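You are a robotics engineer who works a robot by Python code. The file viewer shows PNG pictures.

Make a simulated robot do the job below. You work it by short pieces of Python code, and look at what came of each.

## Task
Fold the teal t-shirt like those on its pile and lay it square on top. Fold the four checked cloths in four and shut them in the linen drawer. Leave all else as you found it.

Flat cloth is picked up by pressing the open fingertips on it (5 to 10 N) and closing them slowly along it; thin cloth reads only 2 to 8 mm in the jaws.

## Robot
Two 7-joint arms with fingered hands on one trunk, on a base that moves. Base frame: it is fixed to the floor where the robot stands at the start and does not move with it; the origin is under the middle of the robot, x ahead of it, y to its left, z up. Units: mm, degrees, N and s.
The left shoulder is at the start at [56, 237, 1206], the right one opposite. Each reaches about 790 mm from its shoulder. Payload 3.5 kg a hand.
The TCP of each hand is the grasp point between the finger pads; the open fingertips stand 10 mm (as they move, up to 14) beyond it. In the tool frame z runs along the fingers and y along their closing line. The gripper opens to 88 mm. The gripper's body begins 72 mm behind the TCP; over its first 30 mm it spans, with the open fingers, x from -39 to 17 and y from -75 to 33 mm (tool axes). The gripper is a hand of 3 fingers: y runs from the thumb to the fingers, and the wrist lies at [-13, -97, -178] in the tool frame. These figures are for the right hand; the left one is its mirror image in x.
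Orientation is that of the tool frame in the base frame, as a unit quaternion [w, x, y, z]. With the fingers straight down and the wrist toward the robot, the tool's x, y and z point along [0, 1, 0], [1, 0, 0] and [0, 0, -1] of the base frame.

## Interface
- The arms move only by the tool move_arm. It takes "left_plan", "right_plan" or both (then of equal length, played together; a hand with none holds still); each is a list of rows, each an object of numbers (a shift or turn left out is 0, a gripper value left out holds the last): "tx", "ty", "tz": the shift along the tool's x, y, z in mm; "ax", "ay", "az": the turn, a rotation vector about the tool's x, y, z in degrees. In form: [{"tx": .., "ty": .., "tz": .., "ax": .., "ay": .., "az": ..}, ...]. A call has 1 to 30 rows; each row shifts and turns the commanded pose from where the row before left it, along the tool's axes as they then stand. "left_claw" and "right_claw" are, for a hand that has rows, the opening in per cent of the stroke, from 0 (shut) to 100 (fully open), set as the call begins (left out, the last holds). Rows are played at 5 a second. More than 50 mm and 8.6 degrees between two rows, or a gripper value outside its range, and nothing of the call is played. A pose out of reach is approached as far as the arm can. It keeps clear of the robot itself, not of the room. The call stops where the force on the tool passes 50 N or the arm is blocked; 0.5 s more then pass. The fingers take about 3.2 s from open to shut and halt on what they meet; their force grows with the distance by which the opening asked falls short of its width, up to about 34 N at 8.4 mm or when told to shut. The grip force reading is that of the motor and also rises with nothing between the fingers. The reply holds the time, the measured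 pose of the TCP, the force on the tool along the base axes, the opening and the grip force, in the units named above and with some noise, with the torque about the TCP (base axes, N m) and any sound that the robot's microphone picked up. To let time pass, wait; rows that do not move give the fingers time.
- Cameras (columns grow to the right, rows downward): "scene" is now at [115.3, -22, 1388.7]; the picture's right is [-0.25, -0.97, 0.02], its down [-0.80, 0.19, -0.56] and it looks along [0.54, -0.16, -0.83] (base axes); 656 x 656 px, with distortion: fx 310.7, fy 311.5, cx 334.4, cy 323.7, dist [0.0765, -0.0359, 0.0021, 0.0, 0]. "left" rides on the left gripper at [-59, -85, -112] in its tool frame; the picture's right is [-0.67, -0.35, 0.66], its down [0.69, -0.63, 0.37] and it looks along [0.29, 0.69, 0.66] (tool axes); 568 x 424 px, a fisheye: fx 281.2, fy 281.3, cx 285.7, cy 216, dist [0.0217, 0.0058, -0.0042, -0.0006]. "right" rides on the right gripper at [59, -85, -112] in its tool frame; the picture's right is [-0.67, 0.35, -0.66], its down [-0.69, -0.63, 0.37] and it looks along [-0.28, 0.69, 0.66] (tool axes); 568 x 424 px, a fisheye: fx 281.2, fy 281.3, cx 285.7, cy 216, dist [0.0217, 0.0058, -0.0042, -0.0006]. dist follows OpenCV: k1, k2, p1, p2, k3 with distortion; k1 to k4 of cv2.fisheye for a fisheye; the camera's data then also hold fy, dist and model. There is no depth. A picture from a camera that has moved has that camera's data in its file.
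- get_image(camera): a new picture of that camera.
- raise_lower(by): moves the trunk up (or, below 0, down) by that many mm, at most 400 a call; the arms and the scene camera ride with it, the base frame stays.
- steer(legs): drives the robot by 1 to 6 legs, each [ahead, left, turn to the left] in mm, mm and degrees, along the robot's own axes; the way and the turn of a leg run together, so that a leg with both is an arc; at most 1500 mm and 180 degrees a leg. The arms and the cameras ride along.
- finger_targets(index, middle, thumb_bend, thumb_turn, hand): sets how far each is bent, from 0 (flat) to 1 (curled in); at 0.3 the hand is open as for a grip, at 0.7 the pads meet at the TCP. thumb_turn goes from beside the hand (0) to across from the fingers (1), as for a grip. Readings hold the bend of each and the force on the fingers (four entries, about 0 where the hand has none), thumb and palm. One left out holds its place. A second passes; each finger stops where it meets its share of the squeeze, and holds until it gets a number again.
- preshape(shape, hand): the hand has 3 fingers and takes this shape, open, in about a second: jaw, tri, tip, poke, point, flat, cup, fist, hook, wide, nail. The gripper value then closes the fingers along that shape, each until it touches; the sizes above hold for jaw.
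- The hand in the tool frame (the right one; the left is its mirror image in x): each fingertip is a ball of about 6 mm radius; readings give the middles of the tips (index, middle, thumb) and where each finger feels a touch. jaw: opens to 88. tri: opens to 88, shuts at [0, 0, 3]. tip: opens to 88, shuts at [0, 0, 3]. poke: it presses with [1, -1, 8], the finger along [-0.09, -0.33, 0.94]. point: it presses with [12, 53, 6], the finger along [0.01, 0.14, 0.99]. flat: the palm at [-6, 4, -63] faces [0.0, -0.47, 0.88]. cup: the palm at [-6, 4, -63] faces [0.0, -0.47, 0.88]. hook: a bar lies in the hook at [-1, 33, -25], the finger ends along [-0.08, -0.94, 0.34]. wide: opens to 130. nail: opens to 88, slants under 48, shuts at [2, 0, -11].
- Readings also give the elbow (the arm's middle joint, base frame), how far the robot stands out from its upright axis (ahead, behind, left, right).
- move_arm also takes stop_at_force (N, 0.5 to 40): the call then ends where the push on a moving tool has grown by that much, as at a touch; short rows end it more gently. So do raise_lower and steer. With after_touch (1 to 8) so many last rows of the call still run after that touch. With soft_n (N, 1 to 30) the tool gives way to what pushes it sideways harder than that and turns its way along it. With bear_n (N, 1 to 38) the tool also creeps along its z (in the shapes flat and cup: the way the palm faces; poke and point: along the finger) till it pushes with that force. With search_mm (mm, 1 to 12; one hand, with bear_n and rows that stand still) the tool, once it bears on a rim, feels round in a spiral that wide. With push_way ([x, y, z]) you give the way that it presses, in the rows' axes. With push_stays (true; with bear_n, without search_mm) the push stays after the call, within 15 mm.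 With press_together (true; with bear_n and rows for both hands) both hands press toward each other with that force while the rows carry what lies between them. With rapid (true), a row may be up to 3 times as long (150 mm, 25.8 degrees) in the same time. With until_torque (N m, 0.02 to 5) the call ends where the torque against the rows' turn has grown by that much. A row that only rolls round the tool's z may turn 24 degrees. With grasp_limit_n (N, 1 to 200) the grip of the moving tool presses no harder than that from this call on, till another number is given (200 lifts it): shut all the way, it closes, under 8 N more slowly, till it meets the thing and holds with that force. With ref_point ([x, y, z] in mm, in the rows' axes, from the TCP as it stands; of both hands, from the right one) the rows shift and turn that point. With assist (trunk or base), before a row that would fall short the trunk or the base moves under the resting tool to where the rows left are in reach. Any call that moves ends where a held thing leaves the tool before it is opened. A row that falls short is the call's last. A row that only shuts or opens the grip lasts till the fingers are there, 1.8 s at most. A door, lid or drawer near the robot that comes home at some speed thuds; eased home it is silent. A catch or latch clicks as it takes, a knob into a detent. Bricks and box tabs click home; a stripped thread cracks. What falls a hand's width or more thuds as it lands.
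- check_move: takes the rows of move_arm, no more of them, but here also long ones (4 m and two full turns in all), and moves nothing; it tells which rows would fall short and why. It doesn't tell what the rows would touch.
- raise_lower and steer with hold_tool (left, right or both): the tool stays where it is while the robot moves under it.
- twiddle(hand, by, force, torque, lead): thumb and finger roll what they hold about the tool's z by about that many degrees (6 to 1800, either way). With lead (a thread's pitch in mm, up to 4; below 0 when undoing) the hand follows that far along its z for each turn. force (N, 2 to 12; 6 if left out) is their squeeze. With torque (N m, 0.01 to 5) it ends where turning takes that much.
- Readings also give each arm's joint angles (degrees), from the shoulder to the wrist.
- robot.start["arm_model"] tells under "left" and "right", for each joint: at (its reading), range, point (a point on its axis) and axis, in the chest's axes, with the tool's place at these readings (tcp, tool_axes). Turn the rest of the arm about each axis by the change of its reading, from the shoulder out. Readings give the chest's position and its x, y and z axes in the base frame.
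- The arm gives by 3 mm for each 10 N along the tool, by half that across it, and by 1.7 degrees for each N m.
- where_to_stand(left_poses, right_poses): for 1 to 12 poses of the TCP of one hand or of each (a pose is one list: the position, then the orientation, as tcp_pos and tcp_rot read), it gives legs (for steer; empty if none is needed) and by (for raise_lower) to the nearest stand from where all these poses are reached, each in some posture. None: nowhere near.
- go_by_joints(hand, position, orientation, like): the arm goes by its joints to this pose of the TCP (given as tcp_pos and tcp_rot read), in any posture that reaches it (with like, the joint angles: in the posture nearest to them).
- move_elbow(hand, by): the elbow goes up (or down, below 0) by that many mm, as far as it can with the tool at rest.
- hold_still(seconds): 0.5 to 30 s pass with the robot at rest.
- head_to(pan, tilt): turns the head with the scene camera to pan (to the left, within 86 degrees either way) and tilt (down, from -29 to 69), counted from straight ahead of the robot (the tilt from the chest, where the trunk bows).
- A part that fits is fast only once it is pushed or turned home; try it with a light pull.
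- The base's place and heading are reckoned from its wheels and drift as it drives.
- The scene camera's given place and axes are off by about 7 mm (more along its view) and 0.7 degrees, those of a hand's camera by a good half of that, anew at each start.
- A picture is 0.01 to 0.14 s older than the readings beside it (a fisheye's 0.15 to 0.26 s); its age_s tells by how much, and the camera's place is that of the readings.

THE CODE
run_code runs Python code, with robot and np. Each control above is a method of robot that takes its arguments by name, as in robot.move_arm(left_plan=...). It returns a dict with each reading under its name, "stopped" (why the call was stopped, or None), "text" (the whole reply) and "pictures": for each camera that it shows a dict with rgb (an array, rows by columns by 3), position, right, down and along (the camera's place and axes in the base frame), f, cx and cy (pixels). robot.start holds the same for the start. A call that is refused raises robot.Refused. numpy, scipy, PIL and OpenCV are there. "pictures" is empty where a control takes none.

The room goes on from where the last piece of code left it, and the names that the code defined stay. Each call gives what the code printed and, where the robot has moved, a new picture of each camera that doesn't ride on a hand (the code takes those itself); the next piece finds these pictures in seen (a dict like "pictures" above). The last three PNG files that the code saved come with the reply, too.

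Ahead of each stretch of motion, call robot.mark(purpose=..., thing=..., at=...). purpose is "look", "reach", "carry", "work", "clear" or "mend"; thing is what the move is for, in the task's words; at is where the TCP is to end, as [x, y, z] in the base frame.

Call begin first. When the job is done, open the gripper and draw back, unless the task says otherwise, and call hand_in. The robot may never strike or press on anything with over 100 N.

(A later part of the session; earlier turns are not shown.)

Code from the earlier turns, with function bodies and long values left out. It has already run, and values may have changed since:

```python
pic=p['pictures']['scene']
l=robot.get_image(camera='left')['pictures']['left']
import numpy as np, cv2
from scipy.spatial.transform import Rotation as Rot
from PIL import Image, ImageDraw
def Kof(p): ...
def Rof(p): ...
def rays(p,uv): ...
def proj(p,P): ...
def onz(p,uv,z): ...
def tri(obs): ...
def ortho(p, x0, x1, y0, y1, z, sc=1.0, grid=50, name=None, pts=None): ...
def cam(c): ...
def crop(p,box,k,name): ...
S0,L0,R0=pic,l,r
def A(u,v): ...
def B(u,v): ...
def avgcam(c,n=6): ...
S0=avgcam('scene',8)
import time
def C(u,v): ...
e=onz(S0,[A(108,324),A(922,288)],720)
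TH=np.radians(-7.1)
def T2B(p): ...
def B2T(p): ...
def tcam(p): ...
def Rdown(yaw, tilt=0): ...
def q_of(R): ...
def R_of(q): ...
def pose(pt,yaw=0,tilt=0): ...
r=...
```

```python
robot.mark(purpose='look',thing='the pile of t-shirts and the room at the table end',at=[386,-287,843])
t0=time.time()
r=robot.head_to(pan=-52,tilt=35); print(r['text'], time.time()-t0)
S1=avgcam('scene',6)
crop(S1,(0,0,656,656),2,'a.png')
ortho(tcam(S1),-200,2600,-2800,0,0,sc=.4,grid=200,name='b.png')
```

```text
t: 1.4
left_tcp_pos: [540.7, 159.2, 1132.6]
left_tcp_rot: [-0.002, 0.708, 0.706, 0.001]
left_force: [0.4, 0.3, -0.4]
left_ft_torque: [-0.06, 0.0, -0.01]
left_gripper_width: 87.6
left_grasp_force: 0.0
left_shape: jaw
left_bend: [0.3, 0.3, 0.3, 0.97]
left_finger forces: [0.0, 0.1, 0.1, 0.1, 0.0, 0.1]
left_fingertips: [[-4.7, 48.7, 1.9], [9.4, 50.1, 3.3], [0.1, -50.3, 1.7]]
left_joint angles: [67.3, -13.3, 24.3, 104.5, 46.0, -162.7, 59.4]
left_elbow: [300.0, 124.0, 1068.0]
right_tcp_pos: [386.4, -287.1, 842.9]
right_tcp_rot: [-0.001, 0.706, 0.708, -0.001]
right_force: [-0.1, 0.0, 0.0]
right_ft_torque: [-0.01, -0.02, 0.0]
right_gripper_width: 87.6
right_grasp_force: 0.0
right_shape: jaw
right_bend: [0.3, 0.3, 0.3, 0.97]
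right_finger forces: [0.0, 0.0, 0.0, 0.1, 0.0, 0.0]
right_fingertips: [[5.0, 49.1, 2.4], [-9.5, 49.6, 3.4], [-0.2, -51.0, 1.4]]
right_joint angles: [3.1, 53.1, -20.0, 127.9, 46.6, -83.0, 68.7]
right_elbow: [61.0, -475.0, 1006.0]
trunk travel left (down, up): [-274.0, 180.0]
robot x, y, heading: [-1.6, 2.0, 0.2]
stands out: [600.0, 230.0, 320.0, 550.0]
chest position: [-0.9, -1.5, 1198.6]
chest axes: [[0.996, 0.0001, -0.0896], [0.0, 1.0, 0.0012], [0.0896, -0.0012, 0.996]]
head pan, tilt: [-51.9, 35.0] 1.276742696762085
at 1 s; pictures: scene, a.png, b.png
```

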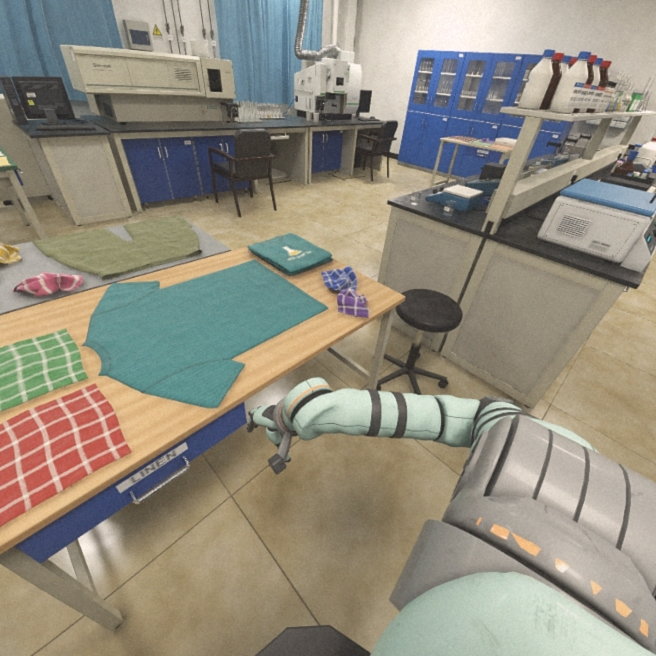

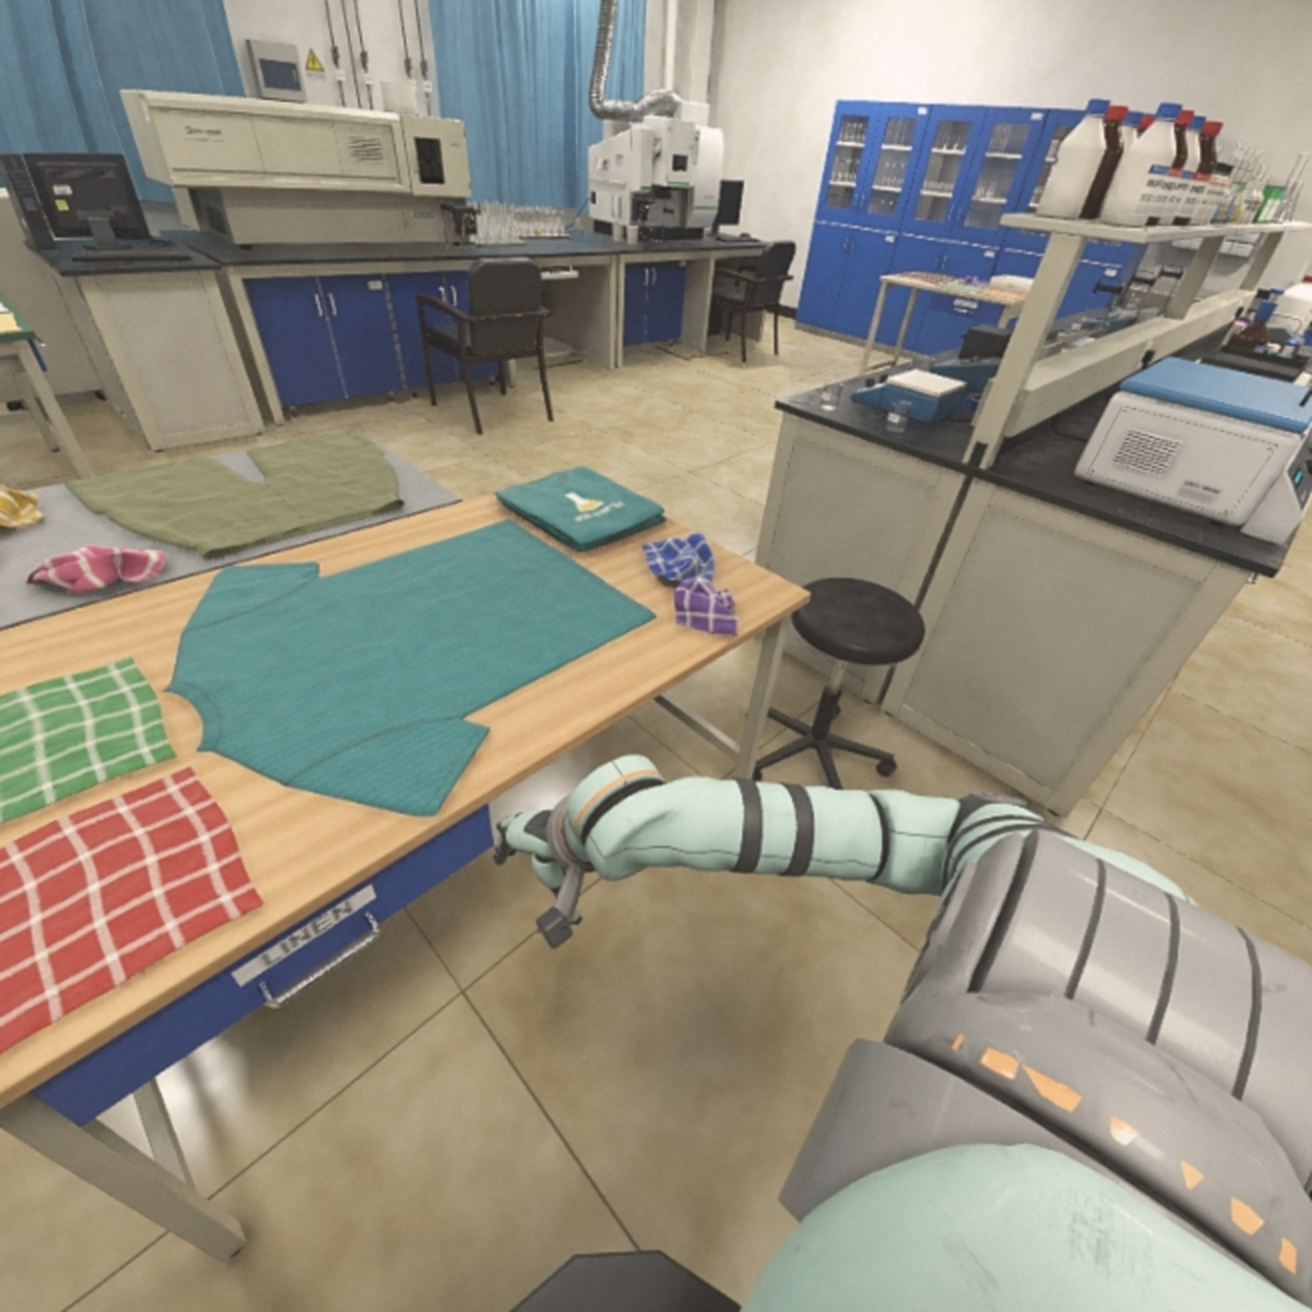

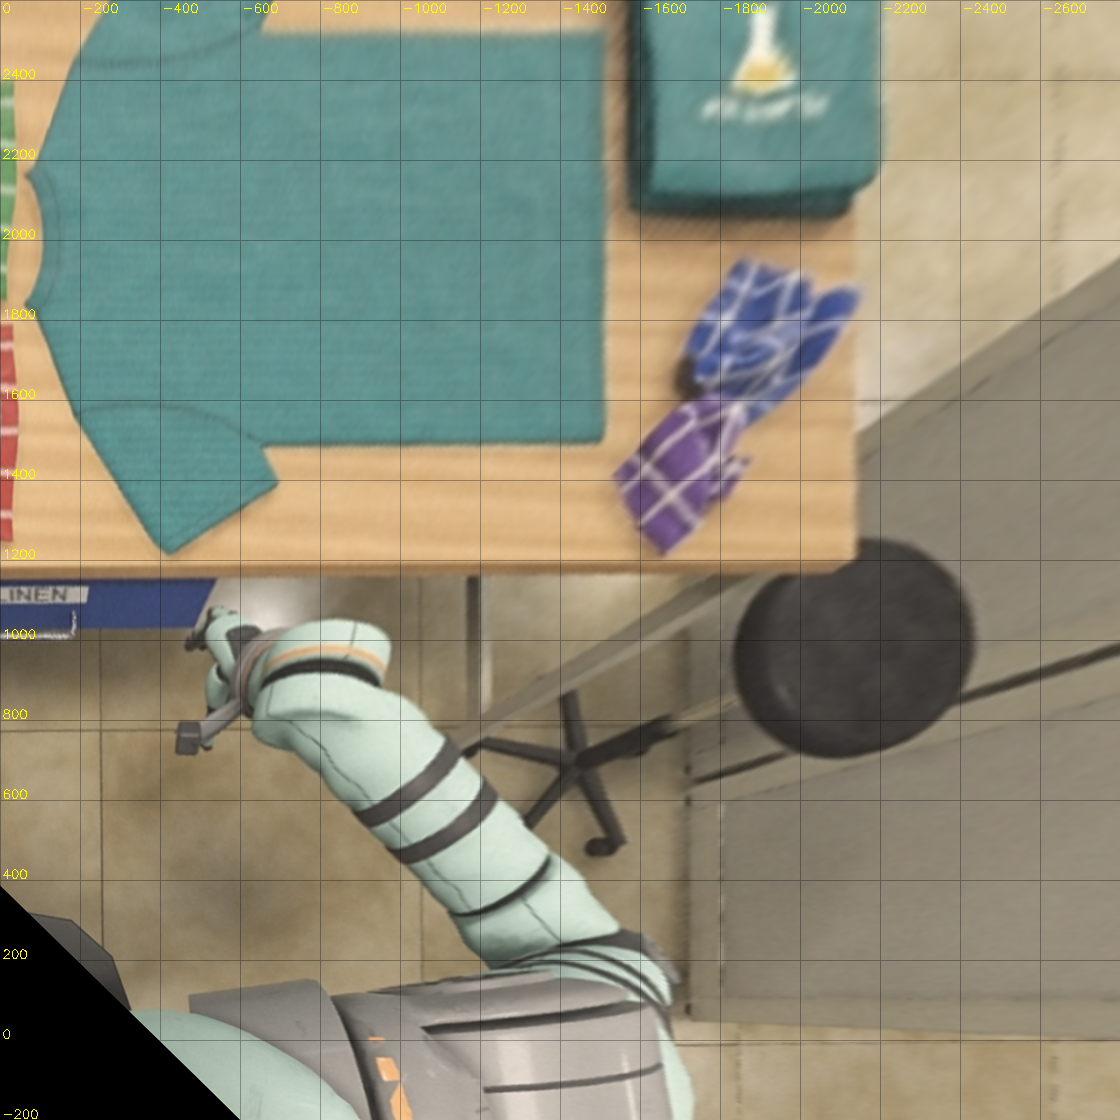

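```python
from scipy.optimize import least_squares
AM=robot.start['arm_model']
def rotv(a,t):
    K=np.array([[0,-a[2],a[1]],[a[2],0,-a[0]],[-a[1],a[0],0]]); return np.eye(3)+np.sin(t)*K+(1-np.cos(t))*K@K
MOD={}
for h in ('left','right'):
    m=AM[h]; ax=np.array(m['axis']); ax/=np.linalg.norm(ax,axis=1)[:,None]
    MOD[h]=dict(q0=np.array(m['at']),pt=np.array(m['point']),ax=ax,tcp=np.array(m['tcp']),R=Rot.from_matrix(np.array(m['tool_axes']).T).as_matrix(),lim=np.array(m['range']))
def fk(h,q,full=False):
    m=MOD[h]; R=np.eye(3); t=np.zeros(3); P=[];Ax=[]
    for i in range(7):
        P.append(R@m['pt'][i]+t); Ax.append(R@m['ax'][i])
        Ri=rotv(m['ax'][i],np.radians(q[i]-m['q0'][i])); ti=m['pt'][i]-Ri@m['pt'][i]
        t=R@ti+t; R=R@Ri
    if full: return R@m['tcp']+t,R@m['R'],np.array(P),np.array(Ax)
    return R@m['tcp']+t,R@m['R']
def ik(h,p,R,q0,it=80,marg=3):
    q=np.array(q0,float); lim=MOD[h]['lim']; lo=lim[:,0]+marg; hi=lim[:,1]-marg
    for k in range(it):
        x,Rc,P,Ax=fk(h,q,True)
        e=np.r_[p-x,200*Rot.from_matrix(R@Rc.T).as_rotvec()]
        if np.linalg.norm(e)<.3: break
        J=np.vstack([np.cross(Ax,x-P).T,200*Ax.T])
        act=np.ones(7,bool)
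        for _ in range(3):
            Jm=J*act; dq=Jm.T@np.linalg.solve(Jm@Jm.T+100*np.eye(6),e); dq=np.degrees(dq)
            bad=((q>=hi-1e-6)&(dq>0))|((q<=lo+1e-6)&(dq<0))
            if not bad.any(): break
            act&=~bad
        dq*=min(1,15/max(np.abs(dq).max(),1e-9)); q=np.clip(q+dq,lo,hi)
    return q,np.linalg.norm(e)
st=r
for h in MOD:
    x,R=fk(h,st[h+'_joint angles']); Cc=np.array(st['chest axes']).T
    print(h,Cc@x+st['chest position'],st[h+'_tcp_pos'])
qR=np.array(st['right_joint angles'])
print(fk('right',qR)[0]); print(fk('left',qR),)
print(fk('left',[0,0,0,0,0,0,0],True)); print(fk('right',[0,0,0,0,0,0,0],True))
def rows_to(p0,R0,p1,R1,n=1):
    out=[];rv=Rot.from_matrix(R0.T@R1).as_rotvec()/n; d=(np.array(p1,float)-p0)/n; R=R0
    for i in range(n):
        t=R.T@d; a=np.degrees(rv); out.append(dict(tx=float(t[0]),ty=float(t[1]),tz=float(t[2]),ax=float(a[0]),ay=float(a[1]),az=float(a[2]))); R=R@Rot.from_rotvec(rv).as_matrix()
    return out
for x,z,tl in [(700,730,0),(800,730,0),(800,730,40),(900,780,60),(950,780,60)]:
    c=robot.check_move(right_plan=rows_to(np.array(st['right_tcp_pos']),R_of(st['right_tcp_rot']),[x,-200,z],Rdown(0,tl)))
    print(x,z,tl,c['text'])
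```

```text
left [ 538.1  160.3 1134.7] [540.7, 159.2, 1132.6]
right [ 384.8 -286.2  845.7] [386.4, -287.1, 842.9]
[ 415.7 -285.1 -316.6]
(array([ 415.8,  287.3, -317.3]), array([[ 0. ,  1. ,  0.1],
       [ 1. , -0. ,  0. ],
       [ 0. ,  0.1, -1. ]]))
(array([   9.3,  228.3, -786.8]), array([[ 0. ,  0.8, -0.6],
       [ 1. , -0. , -0. ],
       [-0. , -0.6, -0.8]]), array([[  37.2,  174.5,    0.8],
       [  37.2,  241.9,    0.7],
       [  37.4,  241.8,  -89.6],
       [  66.7,  241.5, -300.4],
       [  38.1,  241.4, -391.9],
       [  38.5,  241.2, -586.4],
       [  38.6,  241.1, -641.4]]), array([[ 0. , -1. , -0.3],
       [ 1. , -0. ,  0. ],
       [-0. ,  0. ,  1. ],
       [-0. , -1. ,  0. ],
       [-0. ,  0. ,  1. ],
       [-0. , -0.9,  0.5],
       [-0. ,  0. ,  1. ]]))
(array([   9.3, -227.2, -786.1]), array([[-0. ,  0.8, -0.6],
       [ 1. , -0. , -0. ],
       [-0. , -0.6, -0.8]]), array([[  37.2, -171.6,    1.2],
       [  37.2, -238.9,    1.3],
       [  37.4, -239. ,  -89.1],
       [  66.7, -239.4, -299.8],
       [  38.1, -239.5, -391.3],
       [  38.5, -239.6, -585.7],
       [  38.6, -239.8, -640.7]]), array([[-0. , -1. ,  0.3],
       [-1. ,  0. , -0. ],
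       [ 0. , -0. , -1. ],
       [-0. , -1. ,  0. ],
       [ 0. , -0. , -1. ],
       [ 0. , -0.9, -0.5],
       [ 0. , -0. , -1. ]]))
700 730 0 right hand would fall short: row 1 (row 1: the arm is stretched; short by 34.0 mm and 0.0 degrees; the last pose is in reach with the trunk moved by -100.0 mm; with assist the robot looks for a place from which the rows are in reach)
right fingertips at the last pose, as now bent (base frame): [[748.0, -195.0, 729.0], [749.0, -209.0, 728.0], [649.0, -200.0, 730.0]]
800 730 0 right hand would fall short: row 1 (row 1: the arm is stretched; short by 126.0 mm and 0.0 degrees; the last pose is in reach with the trunk moved by -250.0 mm; with assist the robot looks for a place from which the rows are in reach)
right fingertips at the last pose, as now bent (base frame): [[848.0, -195.0, 730.0], [849.0, -209.0, 729.0], [749.0, -200.0, 730.0]]
800 730 40 right hand would fall short: row 1 (row 1: the arm is stretched; short by 105.0 mm and 10.0 degrees; the last pose is in reach with the trunk moved by -150.0 mm; with assist the robot looks for a place from which the rows are in reach)
right fingertips at the last pose, as now bent (base frame): [[838.0, -195.0, 761.0], [839.0, -209.0, 761.0], [761.0, -200.0, 699.0]]
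900 780 60 right hand would fall short: row 1 (row 1: the arm is stretched; short by 173.0 mm and 19.0 degrees; the last pose is in reach with the trunk moved by -250.0 mm; with assist the robot looks for a place from which the rows are in reach)
right fingertips at the last pose, as now bent (base frame): [[925.0, -194.0, 823.0], [926.0, -208.0, 823.0], [875.0, -200.0, 738.0]]
950 780 60 right hand would fall short: row 1 (row 1: the arm is stretched; short by 223.0 mm and 23.0 degrees; the last pose is in reach with the trunk moved by -250.0 mm; with assist the robot looks for a place from which the rows are in reach)
right fingertips at the last pose, as now bent (base frame): [[975.0, -194.0, 823.0], [976.0, -208.0, 823.0], [925.0, -199.0, 738.0]]
at 1 s; pictures: scene
```

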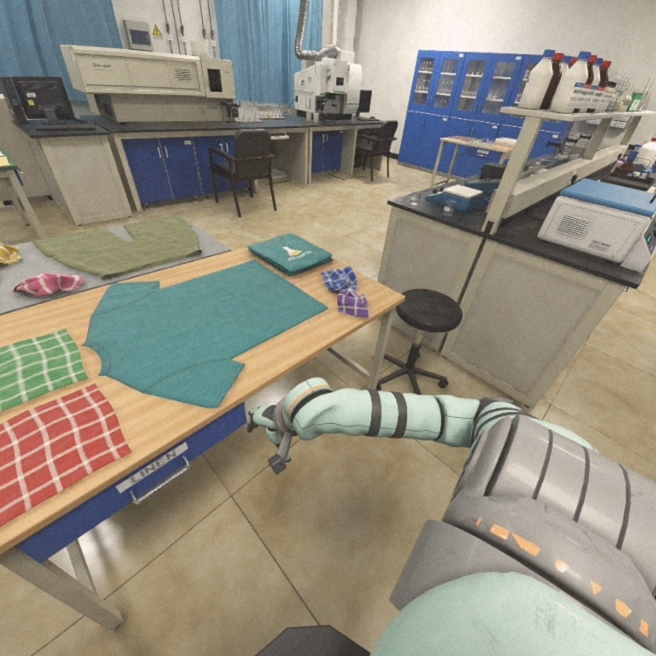

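```python
import re
def probe(x,y,z,R):
    c=robot.check_move(right_plan=rows_to(np.array(st['right_tcp_pos']),R_of(st['right_tcp_rot']),[x,y,z],R))
    m=re.search(r'trunk moved by (-?[\d.]+)',c['text']); 
    if 'fall short' not in c['text']: return 0
    if 'base' in c['text'].split('\n')[0]: return None
    return float(m.group(1)) if m else None
for z,tl in [(730,0),(730,20),(790,0),(790,30),(790,50),(900,50),(1000,50)]:
    o=[]
    for x in range(680,1060,25):
        v=probe(x,-230,z,Rdown(0,tl)); o.append((x,v))
        if v is None: break
    print(z,tl,o)
```

```text
730 0 [(680, -100.0), (705, -100.0), (730, -150.0), (755, -200.0), (780, -200.0), (805, -250.0), (830, -200.0), (855, -250.0), (880, None)]
730 20 [(680, 0), (705, -100.0), (730, -100.0), (755, -150.0), (780, -150.0), (805, -200.0), (830, -200.0), (855, -250.0), (880, -250.0), (905, -250.0), (930, None)]
790 0 [(680, 0), (705, -100.0), (730, -150.0), (755, -150.0), (780, -200.0), (805, -250.0), (830, -200.0), (855, -250.0), (880, None)]
790 30 [(680, 0), (705, 0), (730, 0), (755, -100.0), (780, -150.0), (805, -150.0), (830, -200.0), (855, -200.0), (880, -250.0), (905, -250.0), (930, -250.0), (955, None)]
790 50 [(680, 0), (705, 0), (730, -100.0), (755, -100.0), (780, -150.0), (805, -150.0), (830, -200.0), (855, -200.0), (880, -250.0), (905, -250.0), (930, -250.0), (955, -250.0), (980, None)]
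900 50 [(680, 0), (705, 0), (730, 0), (755, 0), (780, 0), (805, -100.0), (830, -150.0), (855, -150.0), (880, -200.0), (905, -250.0), (930, -200.0), (955, -250.0), (980, None)]
1000 50 [(680, 0), (705, 0), (730, 0), (755, 0), (780, 0), (805, 0), (830, -100.0), (855, -150.0), (880, -200.0), (905, -250.0), (930, -200.0), (955, None)]
at 1 s; pictures: scene
```

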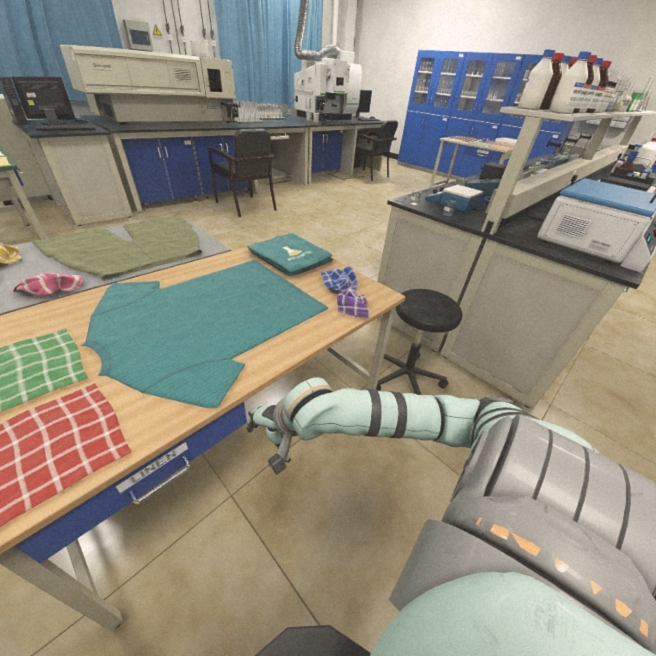

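```python
L0=avgcam('left',6);R0=avgcam('right',6)
def bright(p,box,k,name,g=.6):
    q=dict(p);q['rgb']=(255*(p['rgb']/255.)**g).astype(np.uint8);crop(q,box,k,name)
bright(L0,(468,324,568,424),8,'a.png');bright(R0,(0,280,100,424),7,'b.png');bright(S0,(140,440,656,656),3,'c.png')
for z in (300,400,500,600,700,800,900,1000): print(z,onz(S0,[(370,476),(240,510),(401,479),(205,535),(430,503),(177,585),(350,595)],z)[:,:2].ravel())
print(tri([(L0,B(1033,795)),(R0,B(92,690))]))
for z in (200,300,400,500,600,700,800): print(z,onz(L0,[B(1033,795),B(1055,770),B(1130,705)],z).ravel(),onz(R0,[B(92,690),B(62,660),B(2,595)],z).ravel())
```

```text
300 [ 239.6 -193.4  251.4  205.7  208.6 -285.1  217.1  304.   128.9 -346.   126.9  375.2   -7.7  -56.2]
400 [ 228.2 -177.6  238.9  184.7  200.1 -260.9  207.8  274.   127.6 -316.2  125.8  338.7    3.6  -53. ]
500 [ 216.8 -161.9  226.4  163.8  191.5 -236.7  198.4  244.1  126.4 -286.5  124.7  302.2   14.9  -49.9]
600 [ 205.4 -146.1  213.9  142.9  182.9 -212.6  189.1  214.2  125.1 -256.7  123.7  265.8   26.2  -46.8]
700 [ 193.9 -130.4  201.4  122.   174.4 -188.4  179.7  184.2  123.9 -227.   122.6  229.3   37.5  -43.6]
800 [ 182.5 -114.7  188.9  101.1  165.8 -164.3  170.4  154.3  122.6 -197.2  121.5  192.8   48.8  -40.5]
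900 [ 171.1  -98.9  176.4   80.2  157.2 -140.1  161.   124.3  121.4 -167.4  120.5  156.3   60.1  -37.3]
1000 [ 159.7  -83.2  163.9   59.3  148.6 -115.9  151.7   94.4  120.1 -137.7  119.4  119.8   71.4  -34.2]
(array([283.1, -29.5, 512.9]), array([177.9, 177.9]))
200 [240.4 167.8 200.  251.8 117.3 200.  250.7 -38.  200. ] [ 232.  -190.3  200.   234.2 -141.5  200.   237.   -37.7  200. ]
300 [261.  161.2 300.  271.3 115.5 300.  270.3 -24.9 300. ] [ 241.1 -195.4  300.   243.1 -153.1  300.   245.5  -63.   300. ]
400 [281.6 154.6 400.  290.9 113.8 400.  290.  -11.7 400. ] [ 250.2 -200.4  400.   251.9 -164.6  400.   253.9  -88.2  400. ]
500 [302.3 148.1 500.  310.4 112.  500.  309.6   1.4 500. ] [ 259.3 -205.5  500.   260.7 -176.1  500.   262.4 -113.5  500. ]
600 [322.9 141.5 600.  329.9 110.3 600.  329.3  14.5 600. ] [ 268.5 -210.5  600.   269.5 -187.6  600.   270.8 -138.8  600. ]
700 [343.5 134.9 700.  349.5 108.6 700.  348.9  27.6 700. ] [ 277.6 -215.6  700.   278.4 -199.1  700.   279.3 -164.   700. ]
800 [364.2 128.3 800.  369.  106.8 800.  368.6  40.7 800. ] [ 286.7 -220.7  800.   287.2 -210.6  800.   287.8 -189.3  800. ]
at 1 s; pictures: a.png, b.png, c.png
```

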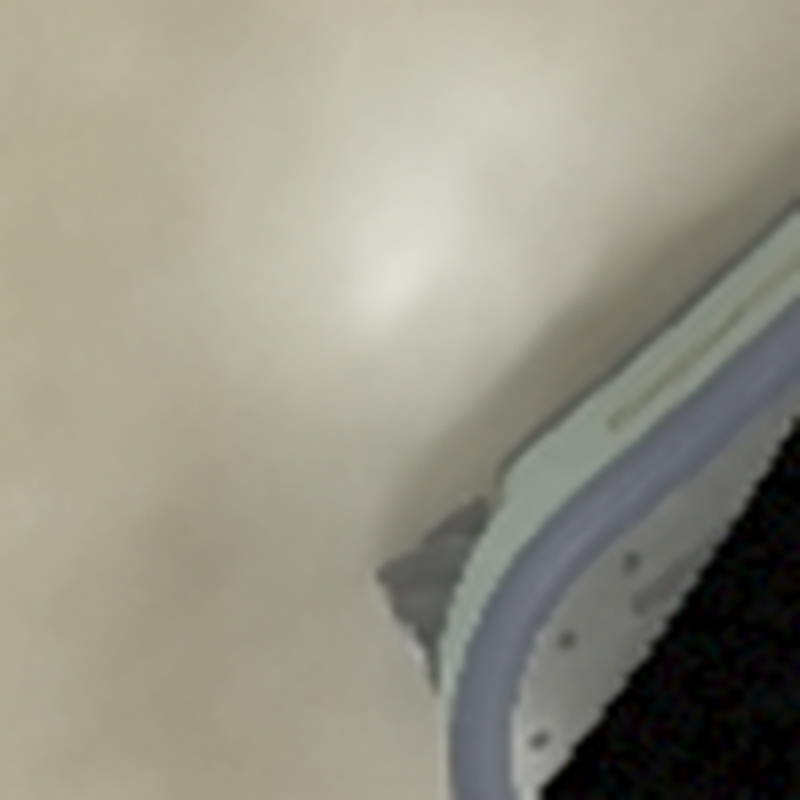

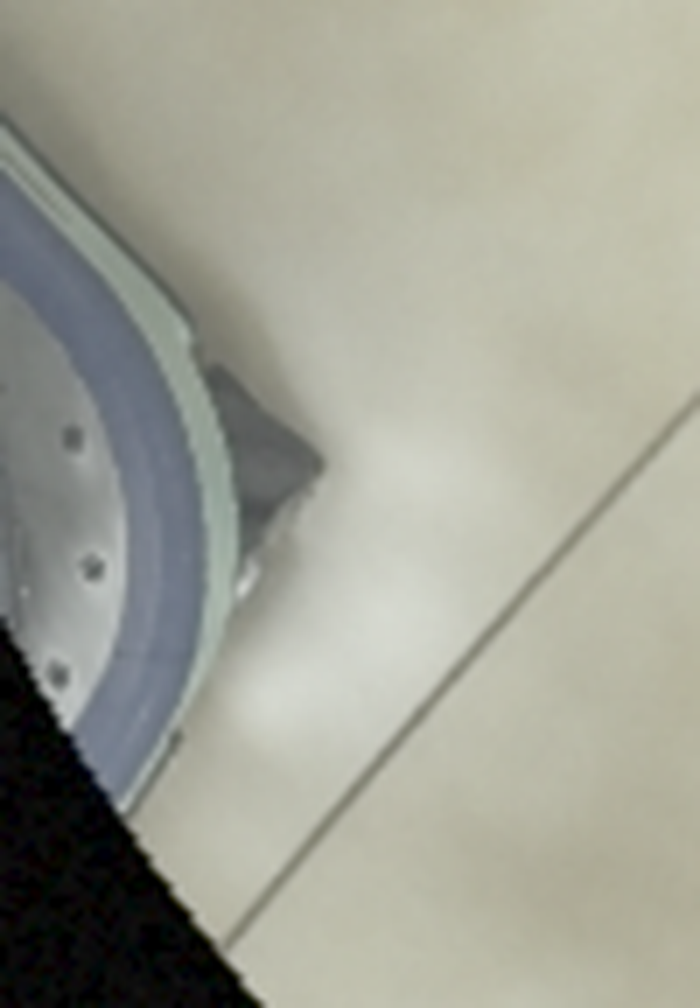

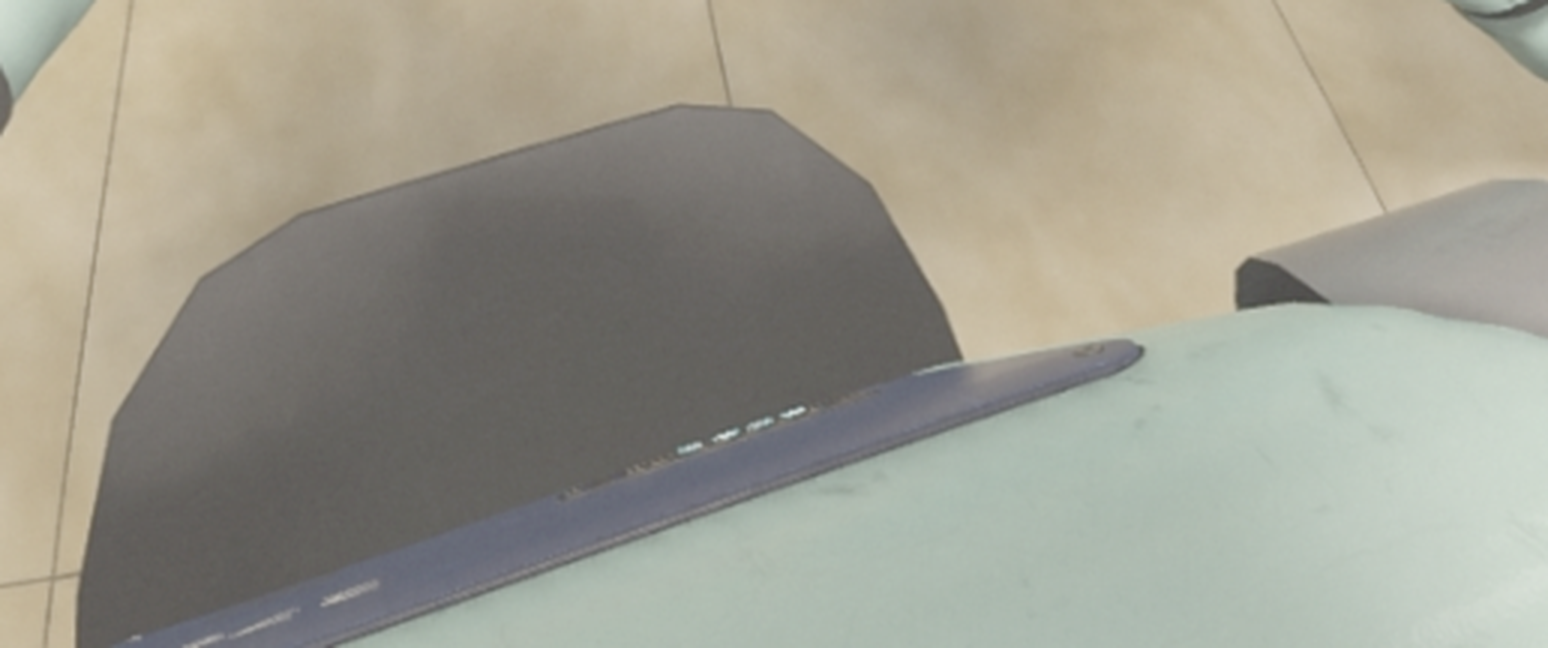

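```python
def brief(r,keys=('tcp_pos','force','gripper_width','grasp_force','elbow','joint angles')):
    global st
    st=r
    print('t',r['t'],'stopped',r['stopped'],'base',r['robot x, y, heading'],'chest',r['chest position'],'pitch',round(float(np.degrees(np.arcsin(r['chest axes'][2][0]))),1),'out',r['stands out'])
    for h in ('left','right'):
        print(' ',h,'T',B2T(r[h+'_tcp_pos']),'F',B2T(r[h+'_force']),'w',r[h+'_gripper_width'],'g',r[h+'_grasp_force'],'elb',B2T(r[h+'_elbow']),'q',np.round(r[h+'_joint angles']).astype(int),'ff',r[h+'_finger forces'])
    known=set(robot.start.keys())
    for l in r['text'].split('\n'):
        if l.split(':')[0] not in known: print('  >>',l)
robot.mark(purpose='reach',thing='teal t-shirt',at=[440,240,900])
r=robot.go_by_joints(hand='left',position=[440,240,900],orientation=q_of(Rdown(0)),like=[10,50,-20,120,46,-83,68]); brief(r)
def leg_to(u,v,head=0):
    x,y,h=st['robot x, y, heading']; tgt=T2B([u,v,0])[:2]; h=np.radians(h); th=np.radians(head)+TH-h
    d=np.array([[np.cos(h),np.sin(h)],[-np.sin(h),np.cos(h)]])@(tgt-[x,y])
    if abs(th)>1e-4:
        V=np.array([[np.sin(th),-(1-np.cos(th))],[1-np.cos(th),np.sin(th)]])/th; d=np.linalg.solve(V,d)
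    return [float(d[0]),float(d[1]),float(np.degrees(th))]
lg=leg_to(175,-490);print(lg)
robot.mark(purpose='reach',thing='teal t-shirt',at=[float(a) for a in T2B([615,-250,900])])
r=robot.steer(legs=[lg]); brief(r); print(B2T(r['robot x, y, heading'][:2]+[0]))
r=robot.head_to(pan=0,tilt=42); brief(r)
S2=avgcam('scene',6); ortho(tcam(S2),550,1500,-1200,260,721,sc=1.0,grid=50,name='a.png')
```

```text
t 4.2 stopped None base [-1.6, 2.0, 0.2] chest [-1.8, -0.2, 1199.0] pitch 5.1 out [500.0, 230.0, 530.0, 550.0]
  left T [407.2 292.2 900.1] F [-0.7 -0.1 -1. ] w 87.6 g 0.1 elb [  93.4  472.2 1016. ] q [ 22  51 -27 125  58 -99  80] ff [0.0, 0.1, 0.0, 0.0, 0.1, 0.0]
  right T [ 418.5 -237.1  842.8] F [-0.3  0.7  0.1] w 87.6 g 0.0 elb [ 119.2 -463.8 1007. ] q [  3  53 -20 128  47 -83  68] ff [0.0, 0.0, 0.0, 0.0, 0.1, 0.0]
[145.2666075632827, -502.3866383564417, -7.299999999999999]
t 7.0 stopped None base [120.6, -504.0, -7.2] chest [115.8, -508.9, 1199.0] pitch 5.1 out [500.0, 260.0, 530.0, 560.0]
  left T [ 618.7 -248.   900.7] F [-1.6  0.   0.5] w 87.6 g 0.1 elb [ 327.9  -27.7 1016. ] q [ 22  51 -26 126  58 -99  80] ff [0.0, 0.1, 0.0, 0.0, 0.1, 0.0]
  right T [ 565.2 -774.6  841.7] F [ 1.6 -0.3  0.1] w 87.6 g 0.1 elb [ 240.6 -960.6 1007. ] q [  3  53 -20 128  46 -83  69] ff [0.1, 0.0, 0.0, 0.1, 0.1, 0.1]
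[ 182.  -485.2    0. ]
t 8.6 stopped None base [120.6, -503.6, -7.2] chest [115.1, -503.7, 1199.0] pitch 5.0 out [500.0, 260.0, 530.0, 550.0]
  left T [ 618.1 -245.1  900.2] F [-1.   0.8 -1. ] w 87.6 g 0.0 elb [ 328.2  -28.7 1016. ] q [ 22  51 -27 125  58 -99  80] ff [0.0, 0.0, 0.0, 0.0, 0.1, 0.0]
  right T [ 564.6 -771.8  842.8] F [ 0.8 -0.  -0.1] w 87.6 g 0.1 elb [ 239.6 -960.8 1007. ] q [  3  53 -20 128  47 -83  68] ff [0.0, 0.0, 0.0, 0.0, 0.0, 0.0]
at 9 s; pictures: scene, a.png
```

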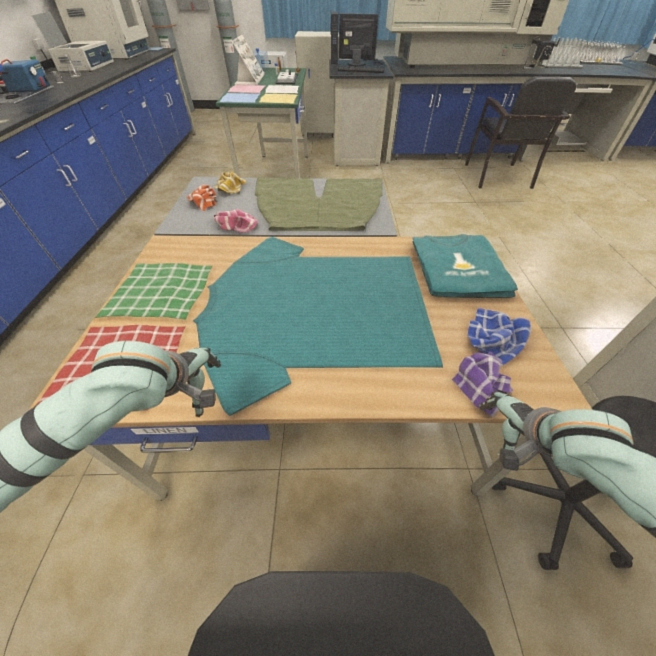

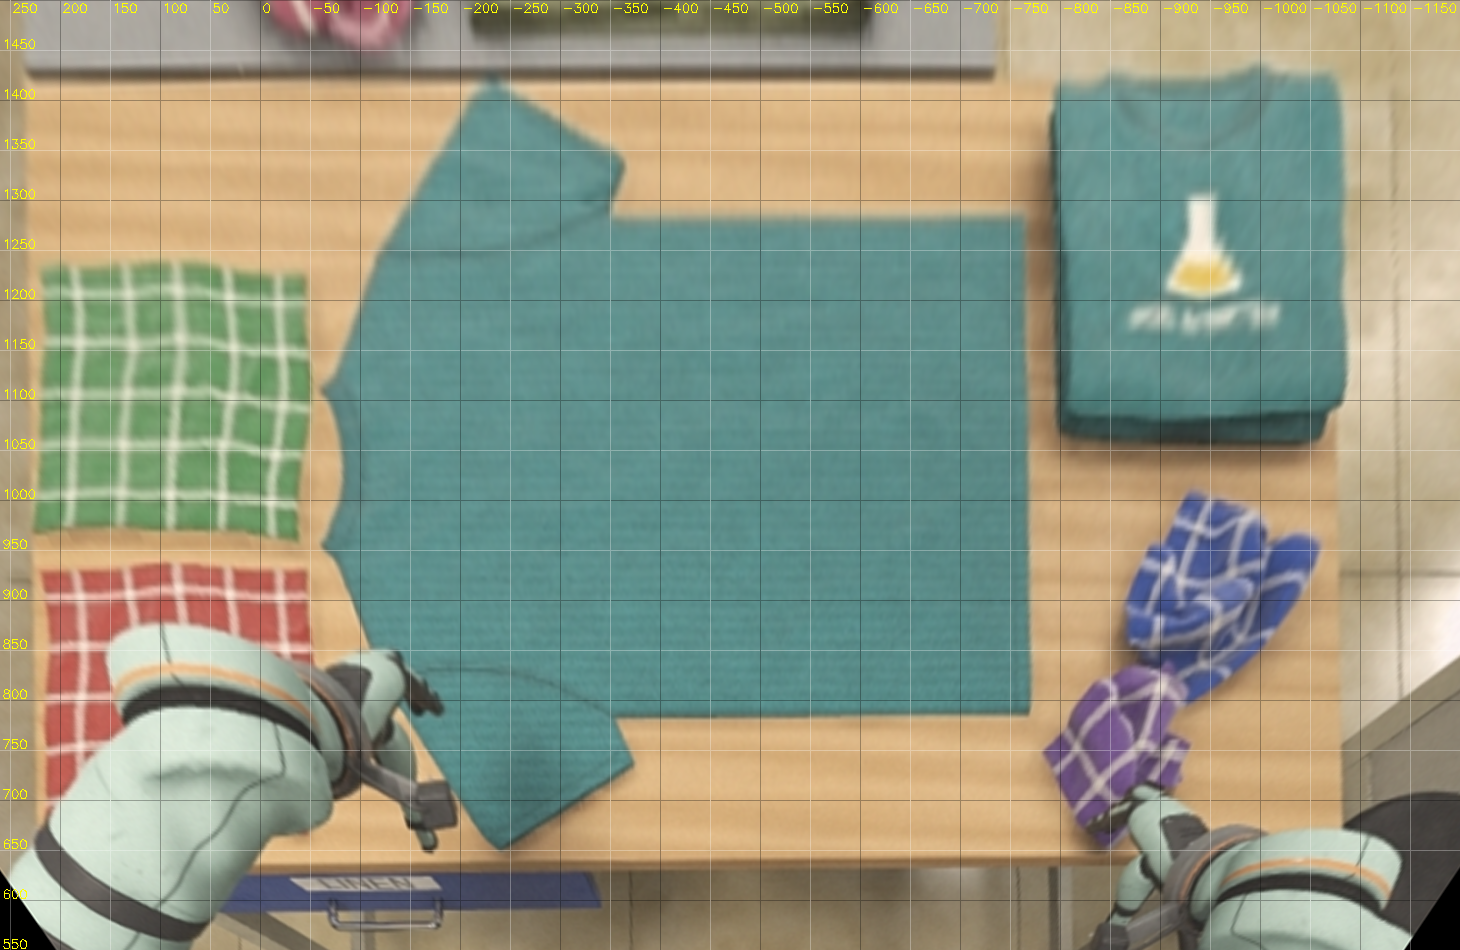

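```python
def tips(h,r=None):
    r=r or st
    return np.array(r[h+'_tcp_pos'])+np.array(r[h+'_fingertips'])@R_of(r[h+'_tcp_rot']).T
L2=avgcam('left',4);R2=avgcam('right',4)
ortho(tcam(L2),550,1050,-650,0,721,sc=1.6,grid=50,name='a.png')
ortho(tcam(R2),600,1450,-1150,-450,721,sc=1.3,grid=50,name='b.png')
im=Image.fromarray(S2['rgb']).resize((2624,2624),Image.LANCZOS); d=ImageDraw.Draw(im)
for h in MOD:
    for u,v in proj(S2,tips(h)): d.ellipse([(u+.5)*4-3,(v+.5)*4-3,(u+.5)*4+3,(v+.5)*4+3],fill='red')
im.crop((700,880,2200,1900)).save('c.png')
def fromortho(p,pt,z=721): return proj(p,T2B([pt[0],pt[1],z]))[0]
for a,b in [((1413,-825),(1415,-797)),((1425,-1103),(1425,-1075)),((1085,-832),(1085,-808)),((1095,-1103),(1093,-1080)),((1303,-967),(1302,-942))]:
    X,e=tri([(S0,fromortho(S0,a)),(S2,fromortho(S2,(b[0]+3,b[1]+0)))]); print(B2T(X),e)
```

```text
[1340.9 -777.   763.1] [4.5 4.5]
[ 1347.3 -1034.9   765.3] [4.2 4.2]
[1041.3 -791.1  756.2] [4.3 4.3]
[ 1050.4 -1048.8   755.7] [3.7 3.7]
[1242.8 -915.5  759.1] [3.7 3.7]
at 9 s; pictures: a.png, b.png, c.png
```

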